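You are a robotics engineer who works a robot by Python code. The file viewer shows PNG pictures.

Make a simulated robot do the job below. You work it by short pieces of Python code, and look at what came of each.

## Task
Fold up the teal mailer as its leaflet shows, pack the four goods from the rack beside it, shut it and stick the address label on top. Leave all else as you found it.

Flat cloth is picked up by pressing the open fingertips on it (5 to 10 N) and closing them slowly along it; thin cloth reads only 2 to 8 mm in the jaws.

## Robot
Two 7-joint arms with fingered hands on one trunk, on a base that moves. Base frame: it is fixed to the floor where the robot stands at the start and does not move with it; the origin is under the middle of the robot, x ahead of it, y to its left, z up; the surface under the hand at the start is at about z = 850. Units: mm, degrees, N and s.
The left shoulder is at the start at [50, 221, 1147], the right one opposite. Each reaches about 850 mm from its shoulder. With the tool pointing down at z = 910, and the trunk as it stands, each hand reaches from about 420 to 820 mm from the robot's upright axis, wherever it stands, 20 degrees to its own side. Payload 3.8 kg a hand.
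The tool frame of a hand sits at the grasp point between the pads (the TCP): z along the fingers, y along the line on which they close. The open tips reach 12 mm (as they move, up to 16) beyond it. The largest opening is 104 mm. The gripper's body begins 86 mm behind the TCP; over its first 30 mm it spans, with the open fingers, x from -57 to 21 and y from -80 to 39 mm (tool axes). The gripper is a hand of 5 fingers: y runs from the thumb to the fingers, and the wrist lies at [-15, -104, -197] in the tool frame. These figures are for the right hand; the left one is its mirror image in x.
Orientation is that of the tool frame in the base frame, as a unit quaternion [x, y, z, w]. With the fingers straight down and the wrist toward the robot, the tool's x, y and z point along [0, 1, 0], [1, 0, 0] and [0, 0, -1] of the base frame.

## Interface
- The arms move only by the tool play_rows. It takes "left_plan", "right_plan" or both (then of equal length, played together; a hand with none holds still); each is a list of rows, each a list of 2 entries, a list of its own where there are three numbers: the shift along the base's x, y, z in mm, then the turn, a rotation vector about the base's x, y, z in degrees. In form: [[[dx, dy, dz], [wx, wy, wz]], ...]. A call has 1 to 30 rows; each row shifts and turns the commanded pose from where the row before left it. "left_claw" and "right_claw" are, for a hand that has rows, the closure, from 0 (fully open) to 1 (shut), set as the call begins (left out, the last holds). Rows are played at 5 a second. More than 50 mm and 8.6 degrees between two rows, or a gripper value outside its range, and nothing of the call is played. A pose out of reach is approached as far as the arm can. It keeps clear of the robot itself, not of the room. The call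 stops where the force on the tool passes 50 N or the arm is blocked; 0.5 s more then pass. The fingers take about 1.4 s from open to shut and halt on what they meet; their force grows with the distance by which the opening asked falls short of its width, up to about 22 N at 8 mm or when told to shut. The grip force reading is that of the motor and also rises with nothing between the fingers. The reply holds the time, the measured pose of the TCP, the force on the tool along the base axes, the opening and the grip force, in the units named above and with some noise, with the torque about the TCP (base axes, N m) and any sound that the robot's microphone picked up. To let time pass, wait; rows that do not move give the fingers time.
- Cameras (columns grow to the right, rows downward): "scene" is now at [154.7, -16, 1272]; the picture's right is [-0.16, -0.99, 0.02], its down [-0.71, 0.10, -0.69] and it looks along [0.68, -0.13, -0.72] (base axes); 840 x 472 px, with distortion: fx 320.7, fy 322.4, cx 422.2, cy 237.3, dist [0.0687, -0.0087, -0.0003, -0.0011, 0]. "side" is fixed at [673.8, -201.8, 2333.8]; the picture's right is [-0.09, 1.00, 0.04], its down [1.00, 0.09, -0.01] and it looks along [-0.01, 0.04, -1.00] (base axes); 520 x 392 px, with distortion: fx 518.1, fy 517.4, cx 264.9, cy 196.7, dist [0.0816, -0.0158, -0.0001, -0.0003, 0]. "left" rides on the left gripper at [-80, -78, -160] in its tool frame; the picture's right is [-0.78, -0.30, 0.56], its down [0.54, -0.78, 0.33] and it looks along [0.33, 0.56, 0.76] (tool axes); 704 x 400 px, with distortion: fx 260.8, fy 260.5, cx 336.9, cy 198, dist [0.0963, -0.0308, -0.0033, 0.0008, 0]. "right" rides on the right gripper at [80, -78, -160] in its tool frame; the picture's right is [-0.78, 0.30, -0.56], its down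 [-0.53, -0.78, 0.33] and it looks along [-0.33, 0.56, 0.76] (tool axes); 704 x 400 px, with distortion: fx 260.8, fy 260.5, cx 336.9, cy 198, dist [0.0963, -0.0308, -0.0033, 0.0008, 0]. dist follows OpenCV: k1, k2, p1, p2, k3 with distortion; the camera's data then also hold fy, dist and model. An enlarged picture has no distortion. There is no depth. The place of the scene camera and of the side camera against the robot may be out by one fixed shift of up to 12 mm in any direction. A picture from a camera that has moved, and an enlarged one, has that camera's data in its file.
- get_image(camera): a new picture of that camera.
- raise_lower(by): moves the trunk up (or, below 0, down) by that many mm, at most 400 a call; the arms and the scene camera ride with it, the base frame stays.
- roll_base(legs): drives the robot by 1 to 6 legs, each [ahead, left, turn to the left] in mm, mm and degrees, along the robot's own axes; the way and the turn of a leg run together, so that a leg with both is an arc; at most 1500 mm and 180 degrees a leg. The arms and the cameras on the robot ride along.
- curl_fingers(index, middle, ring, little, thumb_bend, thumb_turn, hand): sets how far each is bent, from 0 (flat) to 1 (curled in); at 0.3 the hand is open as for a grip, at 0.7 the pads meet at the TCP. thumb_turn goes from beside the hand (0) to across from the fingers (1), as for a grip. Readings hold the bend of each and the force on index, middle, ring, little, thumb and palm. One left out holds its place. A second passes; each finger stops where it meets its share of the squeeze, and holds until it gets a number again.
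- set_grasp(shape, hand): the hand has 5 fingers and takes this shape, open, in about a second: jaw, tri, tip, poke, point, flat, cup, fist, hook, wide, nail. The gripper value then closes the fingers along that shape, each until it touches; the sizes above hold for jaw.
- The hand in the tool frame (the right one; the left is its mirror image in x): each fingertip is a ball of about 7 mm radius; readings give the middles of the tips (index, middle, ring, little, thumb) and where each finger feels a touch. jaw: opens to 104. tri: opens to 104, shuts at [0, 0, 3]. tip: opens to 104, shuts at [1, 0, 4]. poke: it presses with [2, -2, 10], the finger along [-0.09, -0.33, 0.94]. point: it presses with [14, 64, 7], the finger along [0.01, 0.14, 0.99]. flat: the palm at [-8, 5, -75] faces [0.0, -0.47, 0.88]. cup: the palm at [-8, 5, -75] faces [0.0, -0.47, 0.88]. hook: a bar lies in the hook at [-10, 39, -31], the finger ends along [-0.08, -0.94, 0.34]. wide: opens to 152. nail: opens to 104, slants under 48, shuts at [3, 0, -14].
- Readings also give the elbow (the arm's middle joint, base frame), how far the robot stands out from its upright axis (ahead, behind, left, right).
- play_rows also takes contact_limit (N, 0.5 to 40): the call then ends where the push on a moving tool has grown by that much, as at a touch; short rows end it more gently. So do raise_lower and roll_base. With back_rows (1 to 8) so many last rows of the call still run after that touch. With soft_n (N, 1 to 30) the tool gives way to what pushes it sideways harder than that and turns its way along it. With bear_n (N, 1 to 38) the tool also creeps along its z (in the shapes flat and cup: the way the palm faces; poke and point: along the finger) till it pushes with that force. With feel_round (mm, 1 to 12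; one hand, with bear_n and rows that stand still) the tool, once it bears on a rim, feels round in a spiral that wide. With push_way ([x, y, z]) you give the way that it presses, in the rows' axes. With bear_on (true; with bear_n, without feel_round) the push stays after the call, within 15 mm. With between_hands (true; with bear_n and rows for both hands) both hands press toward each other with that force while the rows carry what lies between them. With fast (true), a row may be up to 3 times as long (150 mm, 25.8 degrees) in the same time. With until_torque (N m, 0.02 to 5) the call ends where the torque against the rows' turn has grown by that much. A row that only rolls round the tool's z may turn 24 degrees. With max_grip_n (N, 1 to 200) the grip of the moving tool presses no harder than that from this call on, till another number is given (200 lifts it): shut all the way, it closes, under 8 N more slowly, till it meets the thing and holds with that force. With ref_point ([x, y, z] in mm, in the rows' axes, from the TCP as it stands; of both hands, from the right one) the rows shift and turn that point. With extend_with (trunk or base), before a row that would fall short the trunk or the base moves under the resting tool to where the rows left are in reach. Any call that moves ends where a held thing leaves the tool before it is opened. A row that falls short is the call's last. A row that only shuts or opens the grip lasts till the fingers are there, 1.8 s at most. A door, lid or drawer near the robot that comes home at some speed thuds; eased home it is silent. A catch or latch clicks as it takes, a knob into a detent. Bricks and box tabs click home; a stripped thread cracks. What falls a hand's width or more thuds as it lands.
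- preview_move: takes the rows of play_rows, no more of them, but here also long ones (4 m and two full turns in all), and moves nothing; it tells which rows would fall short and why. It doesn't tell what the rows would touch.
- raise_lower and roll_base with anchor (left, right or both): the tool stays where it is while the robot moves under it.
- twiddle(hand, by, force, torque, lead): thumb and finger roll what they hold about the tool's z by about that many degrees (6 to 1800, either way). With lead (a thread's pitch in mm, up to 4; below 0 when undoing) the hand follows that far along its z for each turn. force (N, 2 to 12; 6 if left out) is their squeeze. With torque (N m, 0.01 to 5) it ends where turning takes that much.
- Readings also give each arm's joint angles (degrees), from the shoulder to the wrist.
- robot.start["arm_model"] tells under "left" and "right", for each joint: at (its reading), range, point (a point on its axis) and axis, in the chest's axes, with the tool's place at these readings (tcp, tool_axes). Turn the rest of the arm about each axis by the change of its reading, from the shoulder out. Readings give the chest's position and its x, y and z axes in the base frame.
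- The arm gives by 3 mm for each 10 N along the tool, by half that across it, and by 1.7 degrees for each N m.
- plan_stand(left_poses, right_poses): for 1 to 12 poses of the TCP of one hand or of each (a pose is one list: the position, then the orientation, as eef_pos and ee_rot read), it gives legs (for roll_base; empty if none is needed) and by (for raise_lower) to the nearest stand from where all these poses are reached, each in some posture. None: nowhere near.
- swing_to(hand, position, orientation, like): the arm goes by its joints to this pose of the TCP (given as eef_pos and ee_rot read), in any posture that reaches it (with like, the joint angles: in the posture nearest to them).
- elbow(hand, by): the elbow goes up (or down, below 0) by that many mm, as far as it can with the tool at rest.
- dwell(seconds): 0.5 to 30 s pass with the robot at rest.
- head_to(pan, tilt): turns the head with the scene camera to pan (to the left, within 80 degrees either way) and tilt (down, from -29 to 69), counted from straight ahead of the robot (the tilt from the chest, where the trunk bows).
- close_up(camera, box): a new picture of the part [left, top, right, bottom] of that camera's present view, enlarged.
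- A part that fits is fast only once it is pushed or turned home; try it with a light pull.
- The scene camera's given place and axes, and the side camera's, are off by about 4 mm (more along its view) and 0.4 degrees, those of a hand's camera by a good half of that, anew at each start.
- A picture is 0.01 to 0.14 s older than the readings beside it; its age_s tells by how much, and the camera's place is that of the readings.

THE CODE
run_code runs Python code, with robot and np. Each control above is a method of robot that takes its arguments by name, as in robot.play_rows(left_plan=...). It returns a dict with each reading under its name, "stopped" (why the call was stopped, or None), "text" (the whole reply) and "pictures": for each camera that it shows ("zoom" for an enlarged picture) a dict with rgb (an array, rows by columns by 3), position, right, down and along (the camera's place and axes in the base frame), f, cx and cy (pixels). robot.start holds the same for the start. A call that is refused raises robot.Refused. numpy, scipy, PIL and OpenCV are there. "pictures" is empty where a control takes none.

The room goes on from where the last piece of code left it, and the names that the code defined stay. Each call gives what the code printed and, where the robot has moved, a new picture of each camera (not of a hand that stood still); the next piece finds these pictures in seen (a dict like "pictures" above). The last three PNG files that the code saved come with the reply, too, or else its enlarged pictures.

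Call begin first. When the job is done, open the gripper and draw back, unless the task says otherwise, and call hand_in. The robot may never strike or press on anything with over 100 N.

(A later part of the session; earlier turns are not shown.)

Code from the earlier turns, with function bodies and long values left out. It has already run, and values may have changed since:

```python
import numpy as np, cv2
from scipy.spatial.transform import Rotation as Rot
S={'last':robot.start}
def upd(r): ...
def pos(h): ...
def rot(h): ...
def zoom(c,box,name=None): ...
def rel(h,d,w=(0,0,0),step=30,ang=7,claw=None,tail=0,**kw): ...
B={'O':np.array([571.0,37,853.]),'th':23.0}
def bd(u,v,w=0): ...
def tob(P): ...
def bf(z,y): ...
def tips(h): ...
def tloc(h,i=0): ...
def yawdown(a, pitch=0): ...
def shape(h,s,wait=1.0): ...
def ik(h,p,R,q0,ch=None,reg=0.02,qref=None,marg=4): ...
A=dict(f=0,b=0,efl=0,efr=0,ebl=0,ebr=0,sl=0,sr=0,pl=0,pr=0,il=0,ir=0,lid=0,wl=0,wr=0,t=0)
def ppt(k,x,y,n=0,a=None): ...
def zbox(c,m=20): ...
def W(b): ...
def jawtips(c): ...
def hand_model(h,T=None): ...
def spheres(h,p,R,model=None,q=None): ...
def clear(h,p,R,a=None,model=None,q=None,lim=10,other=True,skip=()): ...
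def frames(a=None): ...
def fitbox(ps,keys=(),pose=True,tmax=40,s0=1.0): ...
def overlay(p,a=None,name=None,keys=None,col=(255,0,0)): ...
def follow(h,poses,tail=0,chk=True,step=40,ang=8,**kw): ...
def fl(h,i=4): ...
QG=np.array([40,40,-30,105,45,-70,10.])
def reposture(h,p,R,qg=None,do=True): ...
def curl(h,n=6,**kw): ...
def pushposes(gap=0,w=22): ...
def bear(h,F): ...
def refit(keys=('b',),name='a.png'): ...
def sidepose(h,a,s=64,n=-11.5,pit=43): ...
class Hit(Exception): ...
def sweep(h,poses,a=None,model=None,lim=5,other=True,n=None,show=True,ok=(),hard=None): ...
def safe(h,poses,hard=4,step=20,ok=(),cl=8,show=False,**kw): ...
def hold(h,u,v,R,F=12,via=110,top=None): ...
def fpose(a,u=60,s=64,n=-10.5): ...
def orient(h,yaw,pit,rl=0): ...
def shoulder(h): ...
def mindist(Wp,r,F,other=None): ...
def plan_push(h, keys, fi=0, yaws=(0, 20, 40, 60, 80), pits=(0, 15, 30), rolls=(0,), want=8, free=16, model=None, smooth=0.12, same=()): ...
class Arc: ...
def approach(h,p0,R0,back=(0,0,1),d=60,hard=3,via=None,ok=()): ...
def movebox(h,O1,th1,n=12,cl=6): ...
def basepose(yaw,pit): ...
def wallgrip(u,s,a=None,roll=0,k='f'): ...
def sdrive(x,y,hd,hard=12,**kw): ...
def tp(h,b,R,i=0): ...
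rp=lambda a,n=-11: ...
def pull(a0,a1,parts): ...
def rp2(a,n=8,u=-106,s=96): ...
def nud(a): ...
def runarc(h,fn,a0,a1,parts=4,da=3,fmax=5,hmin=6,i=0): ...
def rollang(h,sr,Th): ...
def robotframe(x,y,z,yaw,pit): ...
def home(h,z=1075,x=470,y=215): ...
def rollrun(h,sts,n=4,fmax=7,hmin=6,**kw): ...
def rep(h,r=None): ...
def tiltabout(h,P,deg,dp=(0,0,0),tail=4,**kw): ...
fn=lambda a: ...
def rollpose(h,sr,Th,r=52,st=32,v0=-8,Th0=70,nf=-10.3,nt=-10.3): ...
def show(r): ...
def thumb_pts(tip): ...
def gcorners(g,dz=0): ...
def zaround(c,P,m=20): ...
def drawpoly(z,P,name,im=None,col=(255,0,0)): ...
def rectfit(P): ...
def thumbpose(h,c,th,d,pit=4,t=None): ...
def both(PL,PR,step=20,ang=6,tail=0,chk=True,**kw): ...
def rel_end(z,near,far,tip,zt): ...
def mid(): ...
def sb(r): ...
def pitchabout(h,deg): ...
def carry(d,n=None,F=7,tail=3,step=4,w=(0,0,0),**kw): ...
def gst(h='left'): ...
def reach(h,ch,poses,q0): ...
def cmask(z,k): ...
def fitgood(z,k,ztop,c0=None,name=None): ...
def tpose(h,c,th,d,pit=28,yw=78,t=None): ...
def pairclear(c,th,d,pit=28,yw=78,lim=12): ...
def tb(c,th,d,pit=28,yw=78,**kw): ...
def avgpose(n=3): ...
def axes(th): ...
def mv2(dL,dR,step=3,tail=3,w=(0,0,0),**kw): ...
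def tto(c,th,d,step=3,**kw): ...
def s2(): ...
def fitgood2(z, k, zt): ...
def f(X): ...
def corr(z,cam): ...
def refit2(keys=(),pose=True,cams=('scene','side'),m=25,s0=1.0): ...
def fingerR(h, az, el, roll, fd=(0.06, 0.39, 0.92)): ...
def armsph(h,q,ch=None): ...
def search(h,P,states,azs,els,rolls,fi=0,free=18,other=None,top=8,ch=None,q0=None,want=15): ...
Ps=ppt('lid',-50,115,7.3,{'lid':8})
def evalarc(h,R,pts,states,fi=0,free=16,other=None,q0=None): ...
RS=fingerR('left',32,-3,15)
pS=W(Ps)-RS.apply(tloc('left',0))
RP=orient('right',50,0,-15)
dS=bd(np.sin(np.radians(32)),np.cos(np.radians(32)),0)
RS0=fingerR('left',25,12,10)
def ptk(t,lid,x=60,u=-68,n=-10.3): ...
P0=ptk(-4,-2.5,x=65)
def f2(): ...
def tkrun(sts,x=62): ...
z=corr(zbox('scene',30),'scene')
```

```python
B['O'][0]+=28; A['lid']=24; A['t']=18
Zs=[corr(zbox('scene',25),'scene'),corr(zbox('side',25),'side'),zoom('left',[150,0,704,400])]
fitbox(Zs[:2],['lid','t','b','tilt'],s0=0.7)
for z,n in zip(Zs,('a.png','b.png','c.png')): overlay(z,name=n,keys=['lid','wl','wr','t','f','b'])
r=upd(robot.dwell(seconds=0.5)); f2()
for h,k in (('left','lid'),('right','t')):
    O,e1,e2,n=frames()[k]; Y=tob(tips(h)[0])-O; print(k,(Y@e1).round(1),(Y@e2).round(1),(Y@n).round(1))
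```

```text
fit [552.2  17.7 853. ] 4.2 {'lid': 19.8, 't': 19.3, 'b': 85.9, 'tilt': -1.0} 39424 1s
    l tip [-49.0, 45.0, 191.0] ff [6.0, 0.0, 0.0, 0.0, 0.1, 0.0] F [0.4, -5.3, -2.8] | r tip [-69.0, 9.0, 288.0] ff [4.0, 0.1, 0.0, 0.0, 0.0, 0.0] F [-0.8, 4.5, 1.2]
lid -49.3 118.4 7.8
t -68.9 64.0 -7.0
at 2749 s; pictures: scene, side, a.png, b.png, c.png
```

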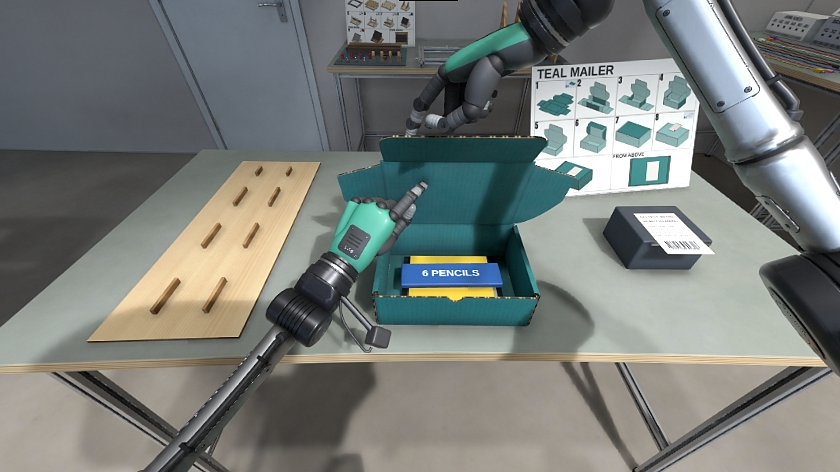

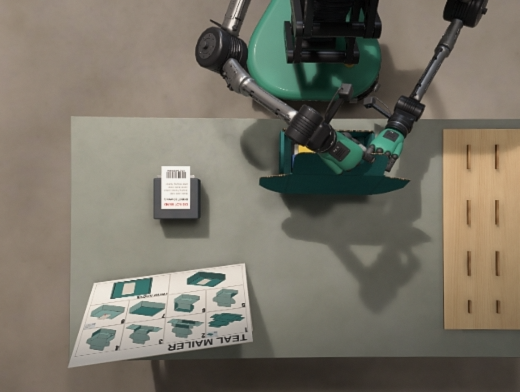

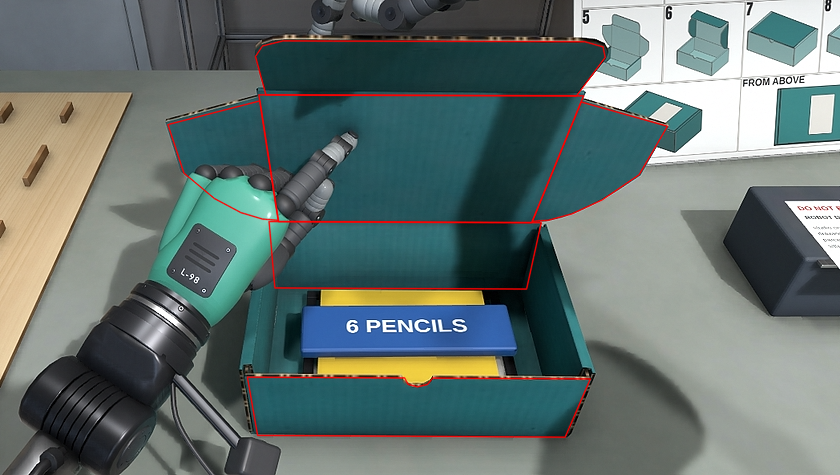

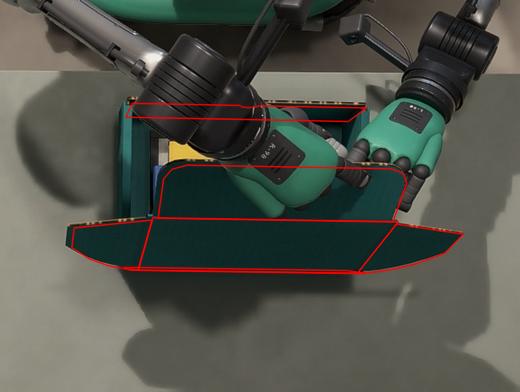

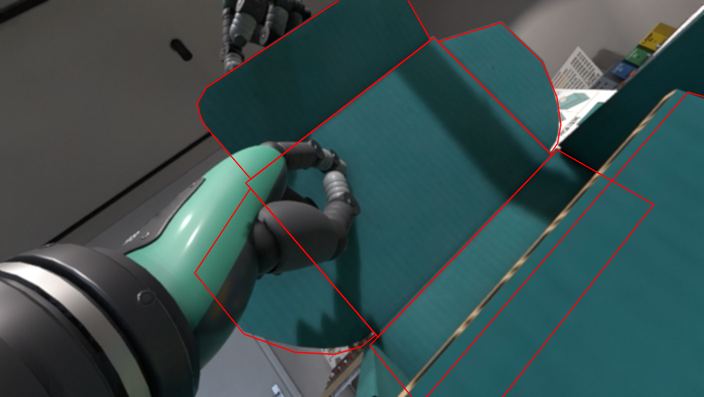

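```python
A['tilt']=0; A['b']=86.5; A['lid']=19.5; A['t']=21
print(ptk(24,19.5,x=64),tob(pos('right')+RP.apply([14.2,63.1,0.7])))
tkrun([(19.5,34,62),(19.5,44,61),(19.5,54,60)])
A['t']=48
Zs=refit2(['lid','t'],s0=0.6)
print(clear('left',pos('left'),rot('left'),{'t':75},lim=25,other=False)[:5]); print(clear('left',pos('left'),rot('left'),{'t':95},lim=25,other=False)[:5])
```

```text
[-68.           9.80939433 288.33895027] [-69.63369138   8.2582747  286.59908236]
19.5 34    l tip [-50.0, 45.0, 191.0] ff [5.9, 0.0, 0.0, 0.0, 0.0, 0.0] F [-0.0, -5.0, -3.6] | r tip [-67.0, 1.0, 283.0] ff [4.2, 0.0, 0.1, 0.1, 0.0, 0.0] F [-0.3, 4.1, 1.8]
19.5 44    l tip [-51.0, 46.0, 191.0] ff [5.2, 0.1, 0.0, 0.2, 0.0, 0.0] F [0.0, -5.1, -4.0] | r tip [-70.0, -6.0, 270.0] ff [4.0, 0.0, 0.0, 0.1, 0.0, 0.1] F [-0.3, 3.4, 2.9]
19.5 54    l tip [-50.0, 45.0, 193.0] ff [5.3, 0.0, 0.1, 0.1, 0.0, 0.1] F [-0.4, -4.2, -3.8] | r tip [-69.0, -9.0, 264.0] ff [4.3, 0.0, 0.1, 0.0, 0.0, 0.0] F [-0.3, 3.0, 2.7]
fit [561.8  19.6 853. ] 4.6 {'lid': 24.7, 't': 53.9} 38671 1s
[(0.2, 'index', 'lid'), (14.8, 'index', 't'), (15.0, 'middle', 't'), (19.0, 'ring', 't'), (22.2, 'palm', 't')]
[(-2.9, 'middle', 't'), (-2.0, 'index', 't'), (0.2, 'index', 'lid'), (3.6, 'palm', 't'), (8.9, 'ring', 't')]
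at 2754 s; pictures: scene, right, side, a.png, b.png
```

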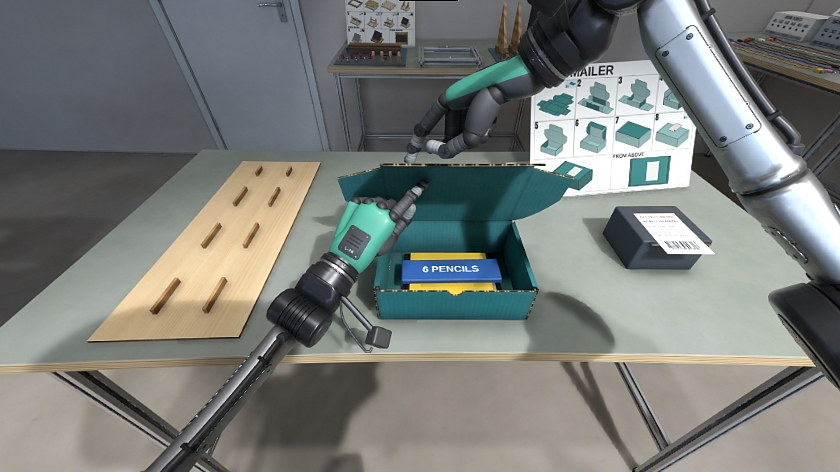

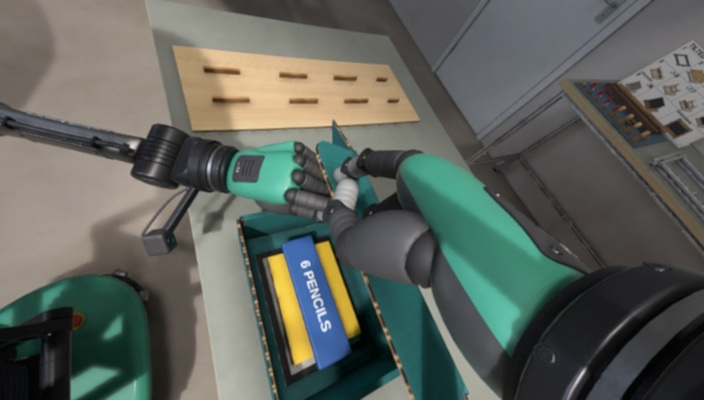

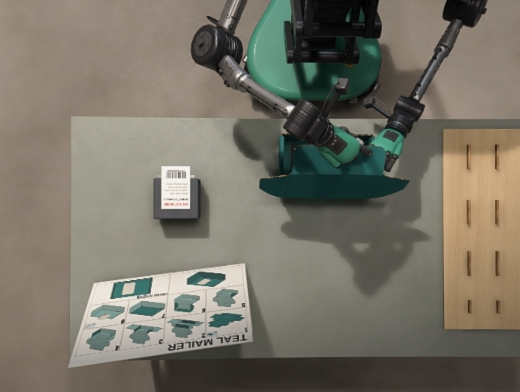

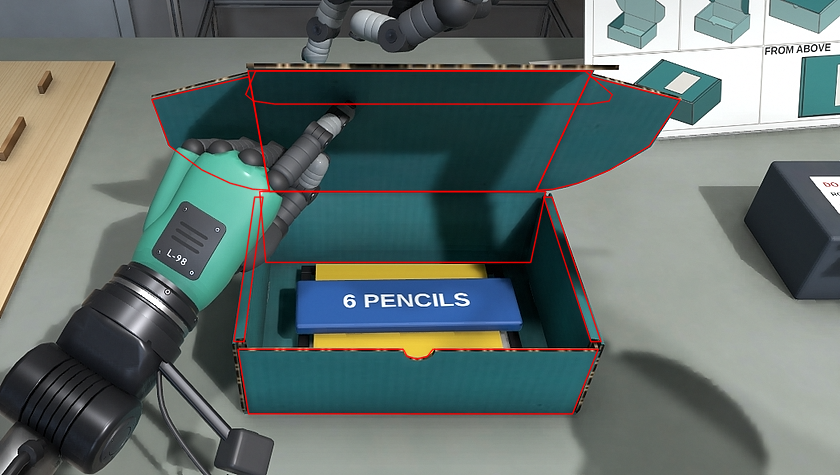

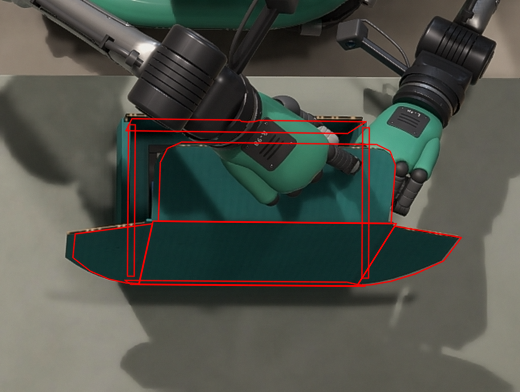

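```python
src='''
def ang_from_tip(k,P,n,a=None):
    from scipy.optimize import brentq
    def f(x):
        O,e1,e2,nn=frames({**(a or {}),k:x})[k]; return (P-O)@nn-n
    x=brentq(f,A[k]-40,A[k]+40); O,e1,e2,nn=frames({**(a or {}),k:x})[k]
    return x,(P-O)@e1,(P-O)@e2
'''
exec(src); open('lib38.py','w').write(src)
def est(sup=True):
    if sup: A['lid']=ang_from_tip('lid',tob(tips('left')[0]),7.0)[0]
    A['t'],_,x=ang_from_tip('t',tob(tips('right')[0]),-10.0); print('est lid %.1f t %.1f x %.1f'%(A['lid'],A['t'],x))
est()
l=A['lid']; tkrun([(l,52,60),(l,62,60),(l,71,60)])
est(); Zs=refit2([],s0=0.5); est()
```

```text
est lid 24.8 t 41.5 x 58.9
24.787011697215643 52    l tip [-48.0, 35.0, 192.0] ff [6.3, 0.0, 0.0, 0.1, 0.0, 0.0] F [0.7, -5.3, -3.7] | r tip [-67.0, -25.0, 255.0] ff [4.1, 0.0, 0.0, 0.0, 0.0, 0.0] F [-0.8, 3.4, 3.2]
24.787011697215643 62    l tip [-51.0, 36.0, 189.0] ff [4.9, 0.0, 0.1, 0.0, 0.0, 0.0] F [-0.4, -4.1, -3.1] | r tip [-67.0, -31.0, 245.0] ff [3.8, 0.0, 0.0, 0.1, 0.0, 0.0] F [0.2, 2.5, 3.0]
24.787011697215643 71    l tip [-48.0, 36.0, 193.0] ff [2.7, 0.0, 0.1, 0.1, 0.0, 0.1] F [-0.6, -2.4, -2.7] | r tip [-69.0, -31.0, 239.0] ff [3.6, 0.1, 0.0, 0.0, 0.0, 0.0] F [1.7, 0.4, 3.8]
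est lid 24.5 t 68.5 x 60.5
fit [570.5  20.8 853. ] 6.8 {} 42687 1s
est lid 27.5 t 62.6 x 59.7
at 2759 s; pictures: scene, right, left, side, a.png, b.png
```

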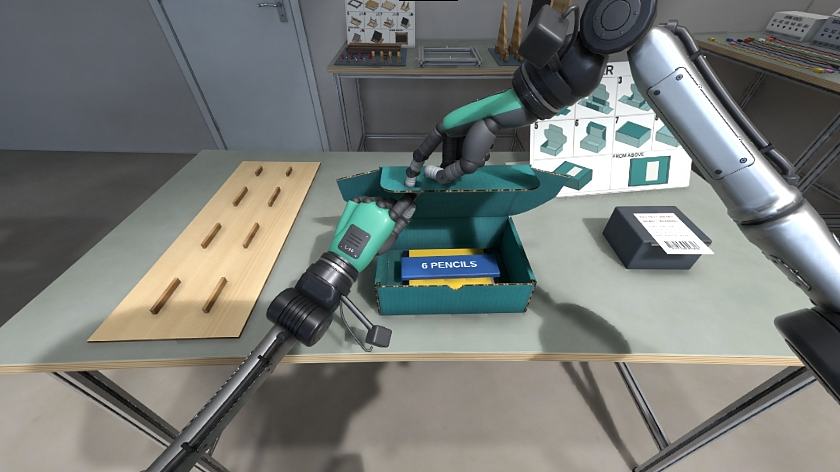

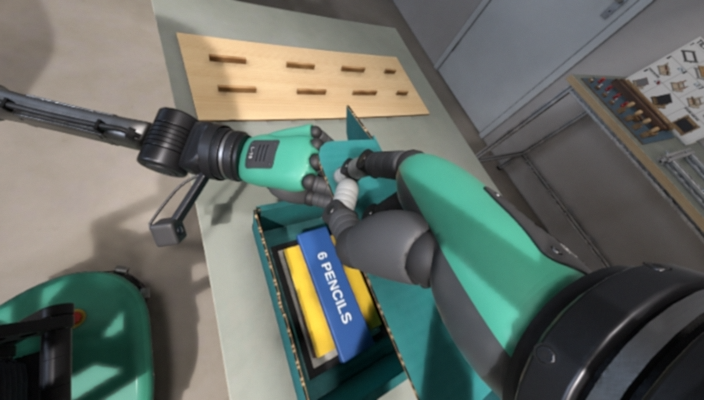

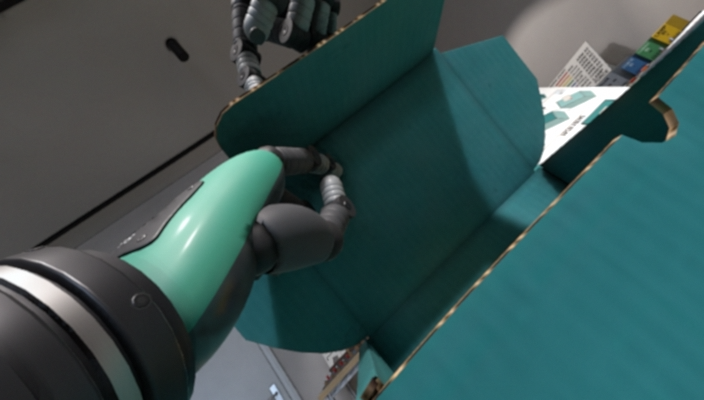

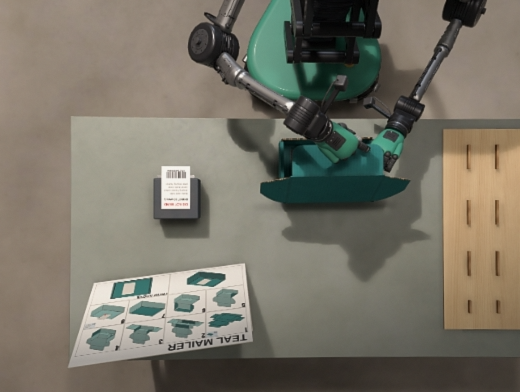

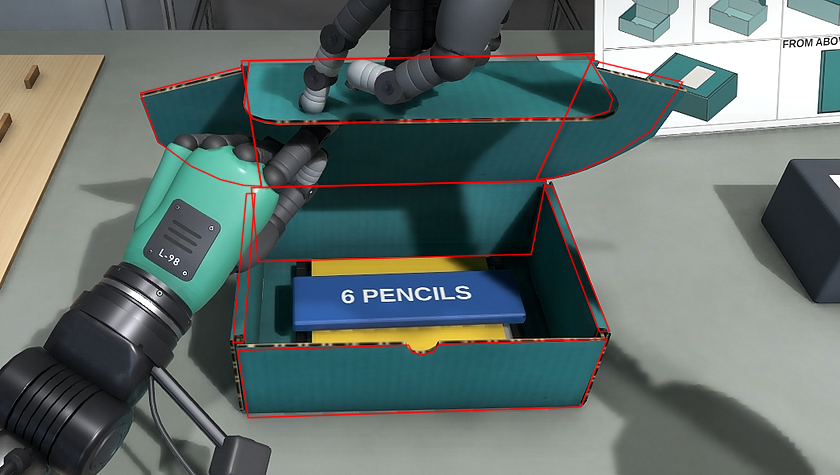

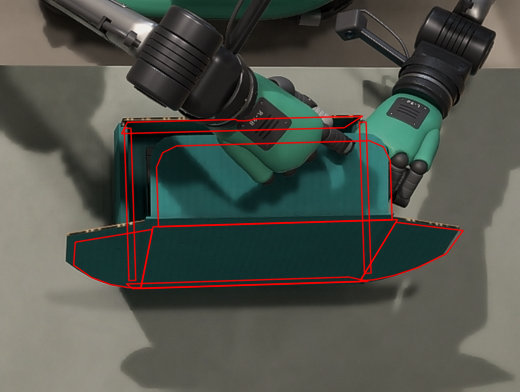

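```python
B['O'][:2]=[572.5,20]; B['th']=6.0; est()
RP=rot('right'); l=A['lid']
tkrun([(l,70,59),(l-0.5,79,58)]); est()
print(clear('left',pos('left'),rot('left'),lim=25,other=False)[:5])
for k in range(3):
    r=rel('left',bd(-1.5,-3,-2),tail=3); f2()
z=corr(zbox('scene',25),'scene'); overlay(z,name='a.png',keys=['lid','wl','wr','t','f','b']); zoom('left',[150,0,600,260],'b.png')
```

```text
est lid 28.5 t 60.4 x 60.2
28.513129936810152 70    l tip [-49.0, 26.0, 194.0] ff [2.4, 0.0, 0.0, 0.0, 0.0, 0.0] F [0.7, -2.2, -0.7] | r tip [-70.0, -39.0, 226.0] ff [3.7, 0.0, 0.1, 0.1, 0.0, 0.0] F [0.3, 0.2, 3.6]
28.013129936810152 79    l tip [-51.0, 26.0, 193.0] ff [1.9, 0.0, 0.0, 0.0, 0.0, 0.1] F [0.0, -2.1, -0.2] | r tip [-68.0, -40.0, 222.0] ff [3.5, 0.0, 0.0, 0.0, 0.0, 0.1] F [-1.6, 0.1, 3.6]
est lid 28.5 t 76.2 x 58.9
[(0.0, 'index', 'lid'), (5.6, 'middle', 't'), (8.0, 'index', 't'), (12.7, 'palm', 't'), (14.5, 'ring', 't')]
    l tip [-51.0, 26.0, 190.0] ff [0.1, 0.0, 0.0, 0.1, 0.0, 0.0] F [-0.3, -0.1, 0.0] | r tip [-65.0, -41.0, 220.0] ff [3.2, 0.0, 0.0, 0.1, 0.0, 0.0] F [-0.7, -1.3, 3.0]
    l tip [-54.0, 22.0, 188.0] ff [0.1, 0.1, 0.0, 0.1, 0.1, 0.1] F [-0.1, -0.3, 0.2] | r tip [-64.0, -40.0, 221.0] ff [3.0, 0.0, 0.0, 0.1, 0.0, 0.0] F [0.9, -1.7, 2.9]
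    l tip [-55.0, 19.0, 185.0] ff [0.0, 0.0, 0.0, 0.0, 0.0, 0.0] F [0.1, -0.2, 0.0] | r tip [-67.0, -38.0, 222.0] ff [2.7, 0.0, 0.1, 0.0, 0.1, 0.0] F [0.9, -1.1, 3.0]
at 2765 s; pictures: scene, right, left, side, a.png, b.png
```

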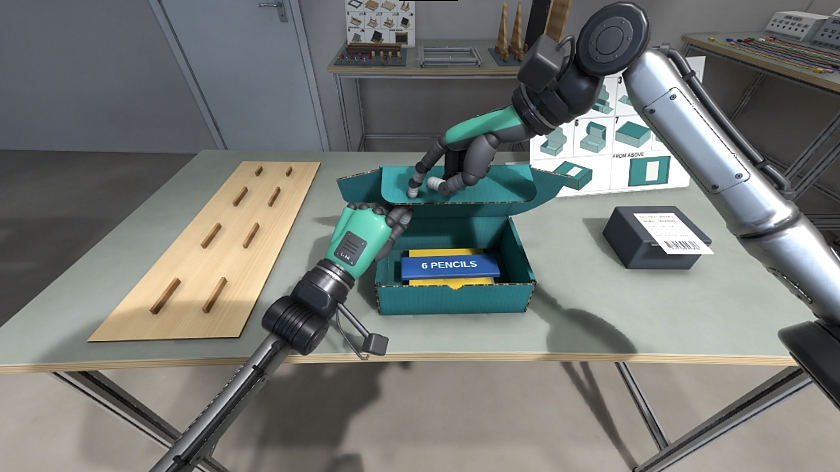

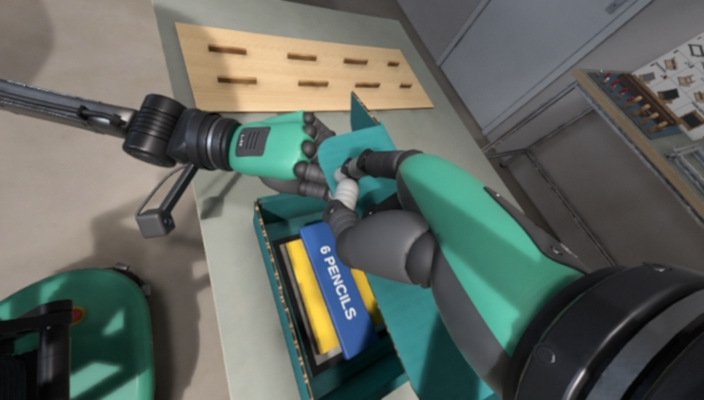

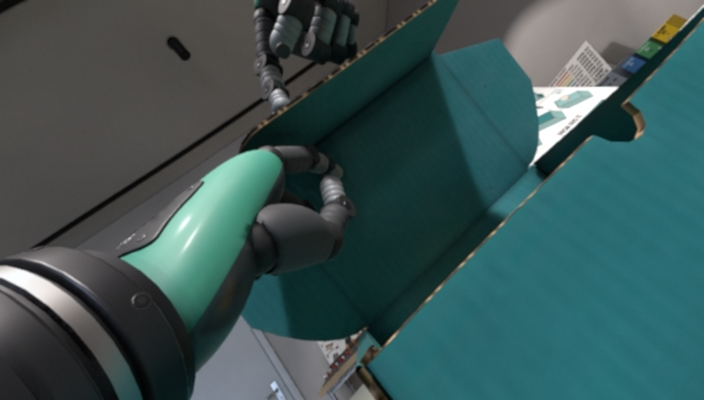

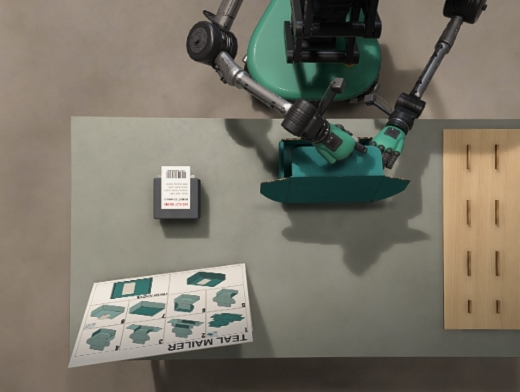

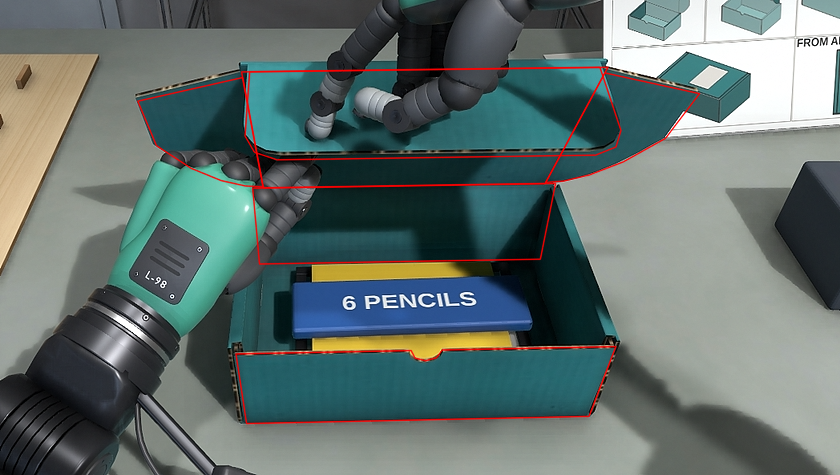

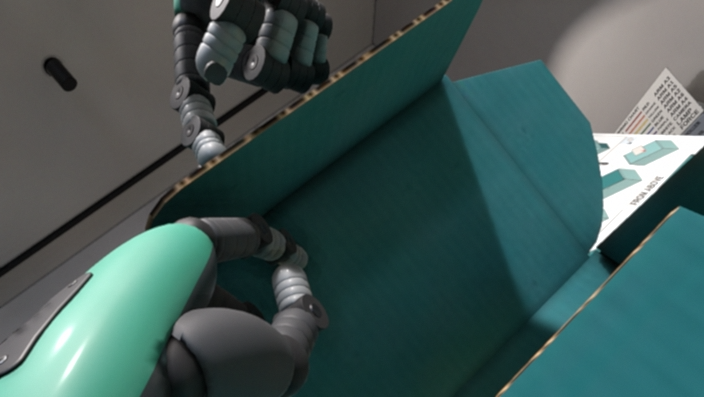

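```python
safe('left',[(pos('left')-dS*40+[0,0,-3],rot('left')),(pos('left')-dS*75+bd(-50,0,10),rot('left'))],hard=2,step=12,cl=None,show=True)
tkrun([(26,87,58),(23,95,58),(20,102,58)])
A['lid']=20; est(False)
z=corr(zbox('scene',25),'scene'); overlay(z,name='a.png',keys=['lid','wl','wr','t','f','b'])
z=corr(zbox('side',25),'side'); overlay(z,name='b.png',keys=['lid','wl','wr','t','f','b'])
```

```text
leg 0 ikerr 0.0 q [5, 26, -24, 112, 9, 8, -1] []
 leg 1 ikerr 0.0 q [-4, 38, -14, 120, 13, 12, 4] []
26 87    l tip [-147.0, -47.0, 196.0] ff [0.0, 0.0, 0.0, 0.0, 0.0, 0.0] F [-0.3, -0.1, 0.2] | r tip [-66.0, -32.0, 217.0] ff [2.2, 0.0, 0.0, 0.0, 0.1, 0.0] F [-0.1, -1.5, 2.5]
23 95    l tip [-147.0, -47.0, 197.0] ff [0.0, 0.0, 0.0, 0.1, 0.0, 0.0] F [-0.1, -0.2, -0.2] | r tip [-69.0, -21.0, 215.0] ff [2.6, 0.0, 0.0, 0.0, 0.0, 0.1] F [1.3, -1.1, 2.3]
20 102    l tip [-147.0, -47.0, 196.0] ff [0.1, 0.0, 0.1, 0.0, 0.0, 0.0] F [-0.3, -0.3, 0.2] | r tip [-70.0, -18.0, 215.0] ff [2.9, 0.0, 0.1, 0.0, 0.0, 0.0] F [-0.4, -1.0, 2.5]
est lid 20.0 t 99.4 x 61.0
at 2773 s; pictures: scene, right, left, side, a.png, b.png
```

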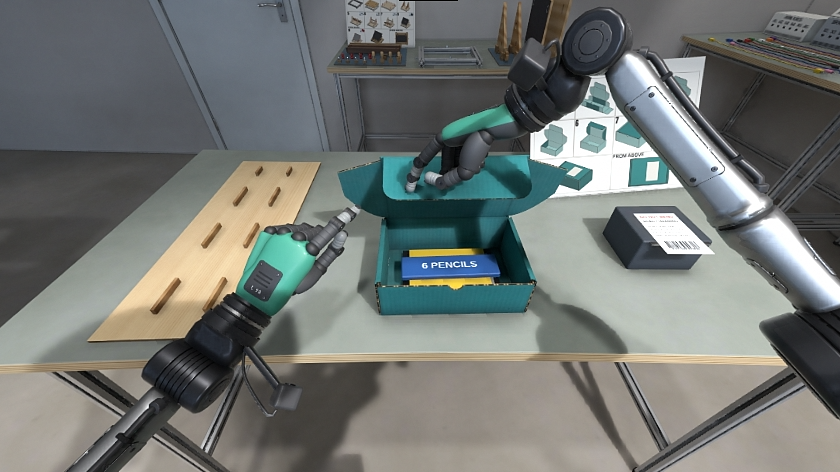

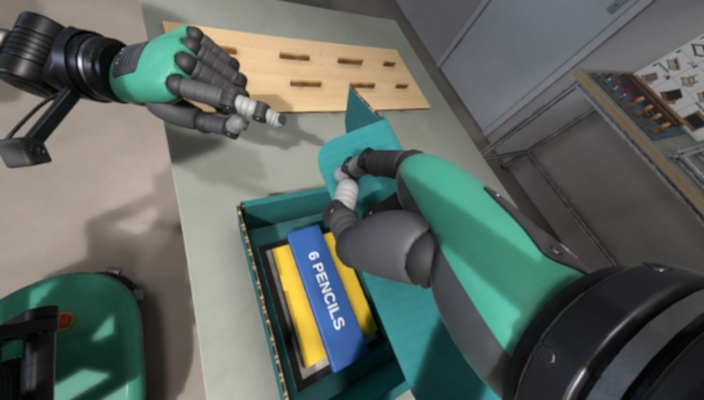

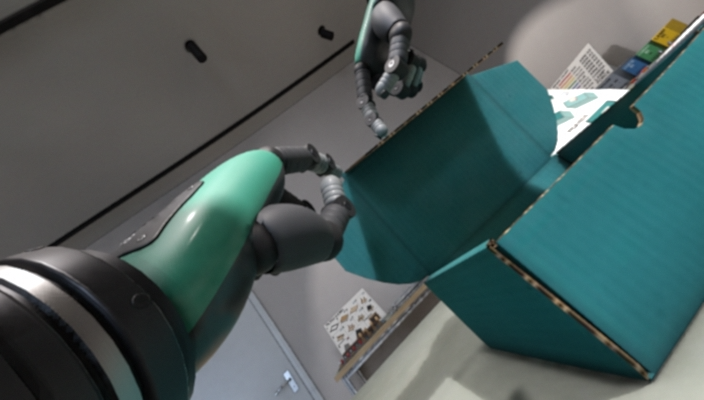

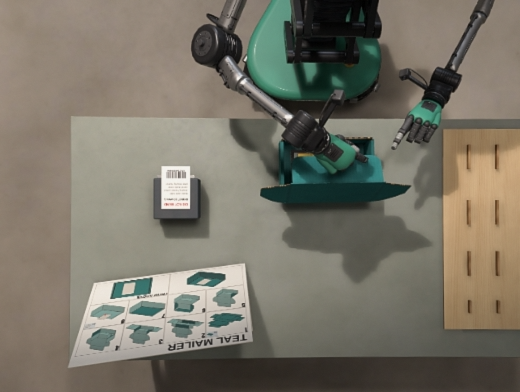

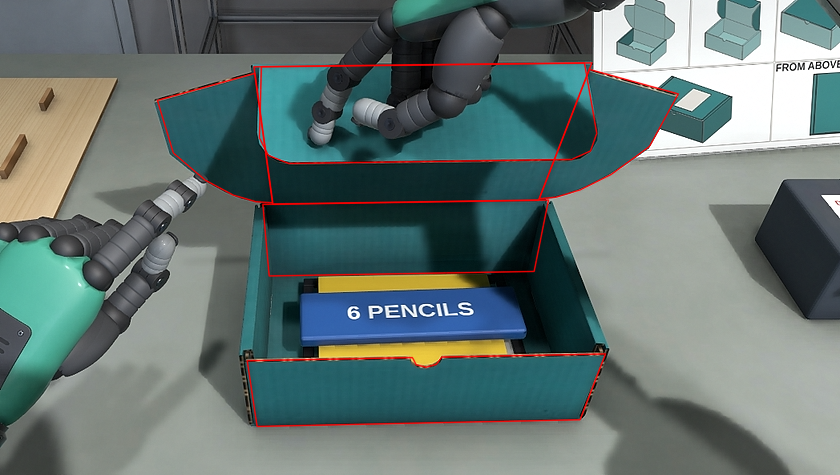

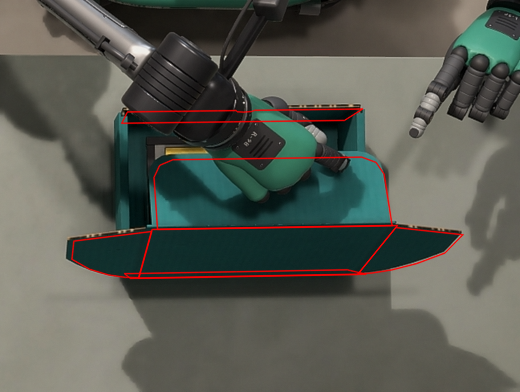

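```python
tkrun([(12,95,59),(5,85,59),(1,72,60),(0,55,60)])
A['lid']=0; A['t']=68
safe('right',[(pos('right')+[0,0,40],rot('right')),tp('right',np.array([90,10,340]),RP),tp('right',np.array([240,-20,290]),orient('right',30,5,-5))],hard=-1,step=20,cl=None)
Zs=[corr(zbox('scene',25),'scene'),corr(zbox('side',25),'side'),zoom('left',[280,0,704,400])]
fitbox(Zs[:2],['lid','t'],s0=0.7)
for z,n in zip(Zs,('a.png','b.png','c.png')): overlay(z,name=n,keys=['lid','wl','wr','t','f','b'])
```

```text
12 95    l tip [-147.0, -47.0, 196.0] ff [0.0, 0.1, 0.1, 0.0, 0.0, 0.1] F [0.1, 0.1, 0.0] | r tip [-66.0, 4.0, 235.0] ff [1.6, 0.1, 0.1, 0.0, 0.1, 0.0] F [-0.3, -0.8, 1.7]
5 85    l tip [-147.0, -47.0, 196.0] ff [0.0, 0.0, 0.0, 0.0, 0.0, 0.1] F [0.1, 0.0, -0.5] | r tip [-68.0, 26.0, 251.0] ff [0.1, 0.1, 0.0, 0.0, 0.0, 0.0] F [0.2, 0.1, -0.4]
1 72    l tip [-147.0, -47.0, 196.0] ff [0.1, 0.0, 0.0, 0.1, 0.0, 0.0] F [0.2, -0.1, -0.2] | r tip [-67.0, 41.0, 269.0] ff [0.0, 0.0, 0.0, 0.1, 0.0, 0.0] F [-0.3, 0.3, -0.2]
0 55    l tip [-147.0, -47.0, 196.0] ff [0.1, 0.1, 0.1, 0.1, 0.0, 0.1] F [0.3, -0.2, -0.2] | r tip [-68.0, 57.0, 284.0] ff [0.0, 0.0, 0.1, 0.0, 0.1, 0.1] F [-0.3, 0.3, 0.2]
fit [572.6  21.  853. ] 6.3 {'lid': 12.4, 't': 81.7} 41335 1s
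at 2786 s; pictures: scene, right, side, a.png, b.png, c.png
```

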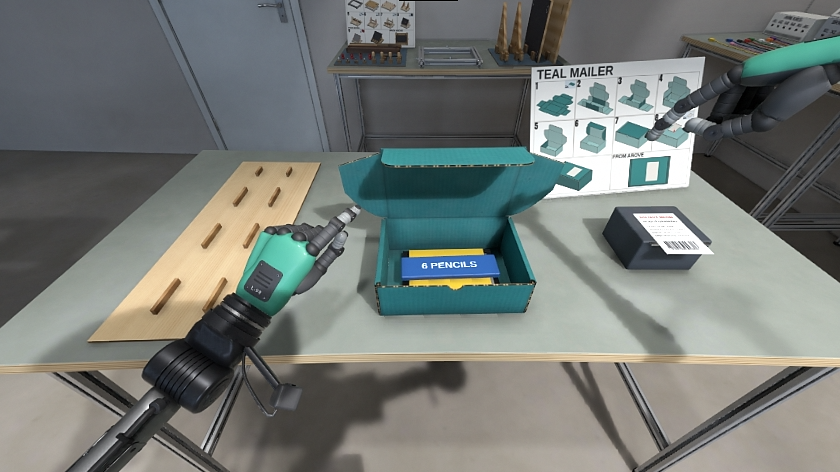

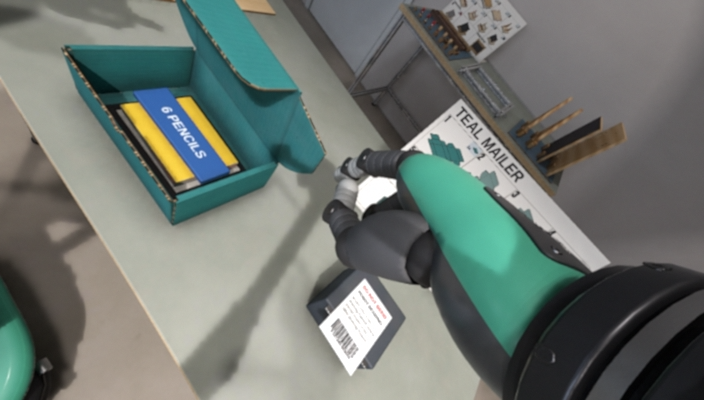

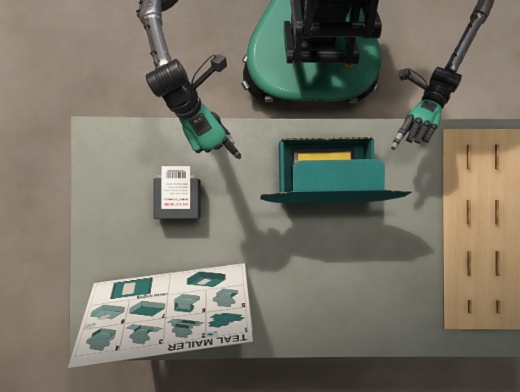

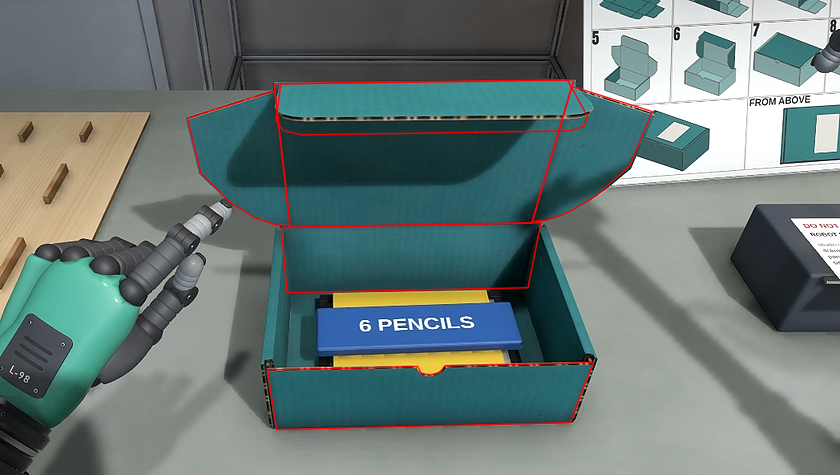

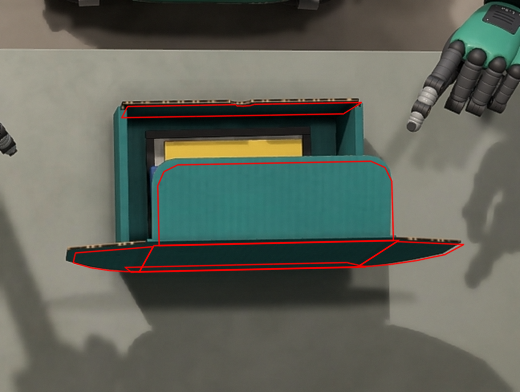

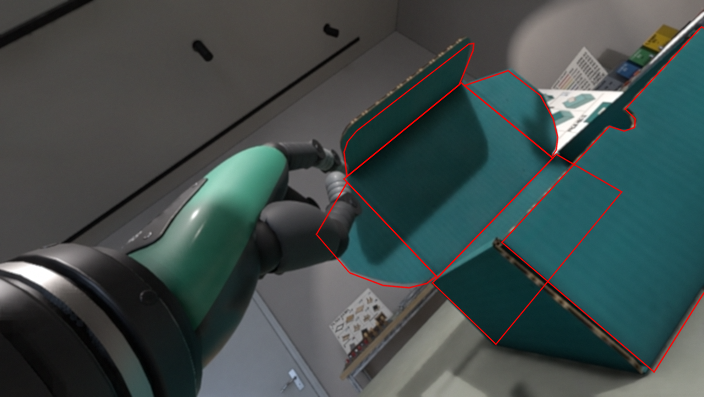

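```python
A['t']=73; A['lid']=12.4
src='''
def Rside(h,tilt,az=0,rl=0):
    sg=1 if h=='right' else -1; t,a=np.radians([tilt,az])
    z=np.array([-sg*np.cos(t)*np.cos(a),np.cos(t)*np.sin(a),-np.sin(t)]); y=np.array([sg*np.sin(a),np.cos(a),0])
    return Rot.from_rotvec(bd(*z)*rl*sg,degrees=True)*bf(z,y)
def pw(h,psi,lid=None,s=56,d=51,n=-10.3):
    k='wr' if h=='right' else 'wl'; return ppt(k,s,d,n,{k:psi,'lid':A['lid'] if lid is None else lid})
'''
exec(src); open('lib39.py','w').write(src)
shape('right','poke'); print(S['last']['right_fingertips'])
for u,rl in ((70,0),(70,-20),(70,20),(50,-20),(50,20)):
    p,R=wallgrip(u,62,roll=rl); q,e=ik('left',p,R,QG); M=hand_model('left',jawtips(0.7))
    print(u,rl,tob(p+R.apply([15,-104,-197])).round(),q.round().astype(int).tolist(),round(e,1),clear('left',p,R,{'wr':95},M,q,15,False)[:4])
pG,RG=wallgrip(70,62,roll=-15); qG,_=ik('left',pG,RG,QG); oth=spheres('left',pG,RG,hand_model('left','shut'),qG)
sts=[{'wr':a} for a in (0,30,60,100)]; pts=[pw('right',a['wr']) for a in sts]
for tl in (20,35,50):
    for az in (-10,5,20):
        print(tl,az,evalarc('right',Rside('right',tl,az),pts,sts,other=oth,free=20))
```

```text
[[2.8, -0.4, 3.8], [-8.9, -3.8, -46.9], [-25.6, -7.3, -55.3], [-37.0, -9.1, -62.0], [6.3, -3.1, -40.6]]
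70 0 [  55. -196.  258.] [48, -5, -59, 93, -1, -100, 60] 0.0 [(14.1, 'thumb', 'f'), (14.6, 'index', 'f'), (14.6, 'middle', 'f')]
70 -20 [ -12. -195.  241.] [37, 2, -51, 104, 3, -85, 63] 0.0 [(14.1, 'thumb', 'f'), (14.6, 'index', 'f'), (14.6, 'middle', 'f')]
70 20 [ 124. -196.  251.] [57, -15, -67, 76, -2, -109, 55] 0.0 [(14.1, 'thumb', 'f'), (14.6, 'index', 'f'), (14.6, 'middle', 'f')]
50 -20 [ -32. -195.  241.] [35, 5, -49, 107, 4, -85, 62] 0.0 [(14.1, 'thumb', 'f'), (14.6, 'index', 'f'), (14.6, 'middle', 'f')]
50 20 [ 104. -196.  251.] [56, -11, -66, 81, -2, -111, 54] 0.0 [(14.1, 'thumb', 'f'), (14.6, 'index', 'f'), (14.6, 'middle', 'f')]
20 -10 (0.7, 34, 0.0, [37, 23, -1, 73, 89, -75, 8])
20 5 (1.9, 46, 0.0, [25, 24, 1, 90, 80, -60, 22])
20 20 (-0.3, 40, 0.0, [16, 20, 2, 104, 61, -49, 40])
35 -10 (-2.8, 36, 0.0, [39, 28, -8, 80, 81, -73, 12])
35 5 (-2.7, 48, 0.0, [29, 30, -6, 95, 69, -62, 30])
35 20 (-4.0, 37, 0.0, [21, 24, -2, 107, 47, -60, 48])
50 -10 (-6.0, 38, 0.0, [42, 32, -15, 87, 71, -73, 16])
50 5 (-7.1, 45, 0.0, [35, 33, -13, 99, 57, -68, 36])
50 20 (-7.5, 36, 0.0, [29, 28, -10, 108, 38, -71, 53])
at 2789 s; pictures: scene, right, side
```

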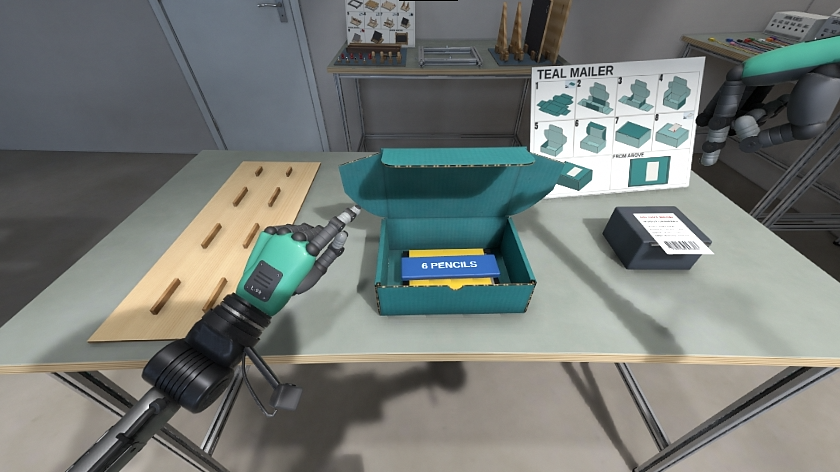

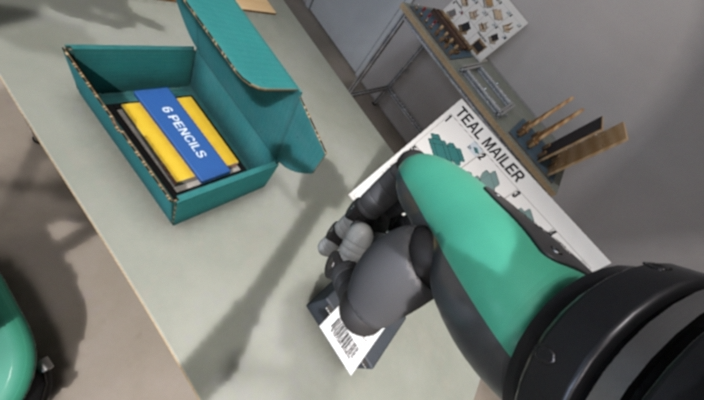

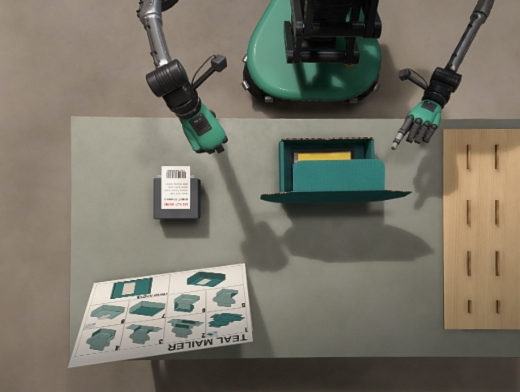

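```python
safe('left',[(W([-230,-120,190]),yawdown(-25,40)),(W([-200,-110,170]),yawdown(-15,15))],hard=8,step=20,cl=None,show=True)
shape('left','jaw'); rel('left',[0,0,0],tail=5,claw=0.7,max_grip_n=14)
pG,RG=wallgrip(65,63,roll=-12)
safe('left',[(W([-40,-115,135]),RG),(pG+[0,0,48],RG)],hard=6,step=20,cl=None,show=True,tail=2)
safe('left',[(pG,RG)],hard=3,step=6,cl=2,tail=2); gst()
z=zoom('left',[200,120,560,380],'a.png'); 
```

```text
leg 0 ikerr 34.8 q [-5, 27, 14, 140, 57, -54, -12] []
 leg 1 ikerr 35.6 q [18, -2, -6, 140, 6, -103, -4] []
Traceback (most recent call last):
  File "code275", line 1, in <module>
    safe('left',[(W([-230,-120,190]),yawdown(-25,40)),(W([-200,-110,170]),yawdown(-15,15))],hard=8,step=20,cl=None,show=True)
    ~~~~^^^^^^^^^^^^^^^^^^^^^^^^^^^^^^^^^^^^^^^^^^^^^^^^^^^^^^^^^^^^^^^^^^^^^^^^^^^^^^^^^^^^^^^^^^^^^^^^^^^^^^^^^^^^^^^^^^^^^
Short: left hand would fall short: row 4, 5, 6, 7 (row 4: joint 4 at its end (1 is at the shoulder); short by 9.0 mm and 3.0 degrees; another posture of the arm reaches the last pose; with extend_with the robot looks for a place from which the rows are in reach)
at 2789 s; pictures: scene, side
```

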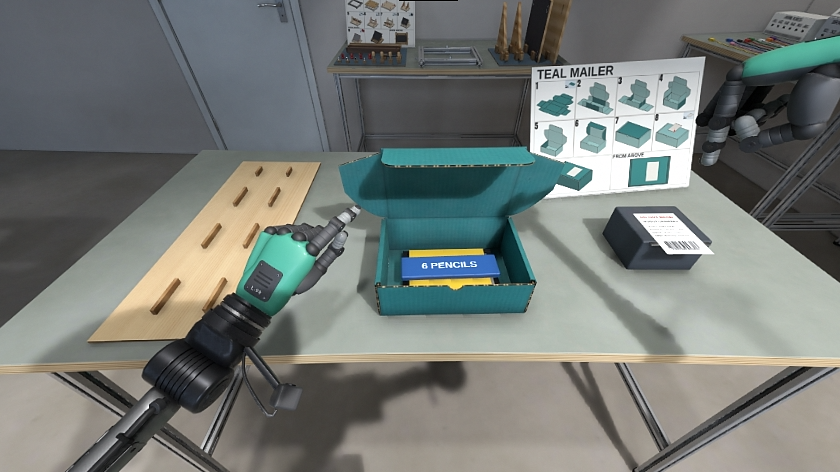

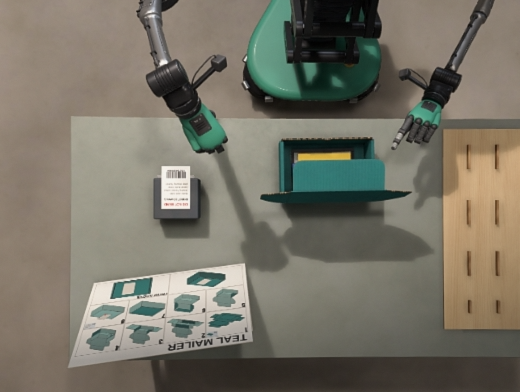

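```python
safe('left',[(W([-260,-60,180]),yawdown(-25,40)),(W([-260,-40,160]),yawdown(-15,12))],hard=8,step=20,cl=None,show=True)
sdrive(15,-25,6)
shape('left','jaw'); rel('left',[0,0,0],tail=5,claw=0.7,max_grip_n=14)
pG,RG=wallgrip(65,63,roll=-12)
safe('left',[(W([-150,-75,135]),yawdown(-8,5)),(W([-20,-90,122]),RG),(pG+[0,0,48],RG)],hard=6,step=20,cl=None,show=True,tail=2)
safe('left',[(pG,RG)],hard=3,step=6,cl=2,tail=2); gst()
z=zoom('left',[200,120,560,380],'a.png'); 
```

```text
leg 0 ikerr 0.0 q [-7, 57, 6, 136, 38, -33, 23] []
 leg 1 ikerr 0.0 q [32, 52, -19, 126, 43, -76, 29] []
base [14.1, -29.7, 6.1] None stops so far: 1, the hardest at 53 N
 leg 0 ikerr 0.0 q [41, 41, -34, 126, 33, -91, 41] []
 leg 1 ikerr 0.0 q [44, 22, -45, 121, 21, -96, 59] []
 leg 2 ikerr 0.0 q [49, 9, -53, 109, 14, -96, 63] []
w 29.8 ff [0.1, 0.1, 0.1, 0.1, 0.0, 0.0] F [ 0.1   0.26 -0.11] tipz [916.7 912.9 914.1 923.5 915.5] touch None
at 2804 s; pictures: scene, right, left, side, a.png
```

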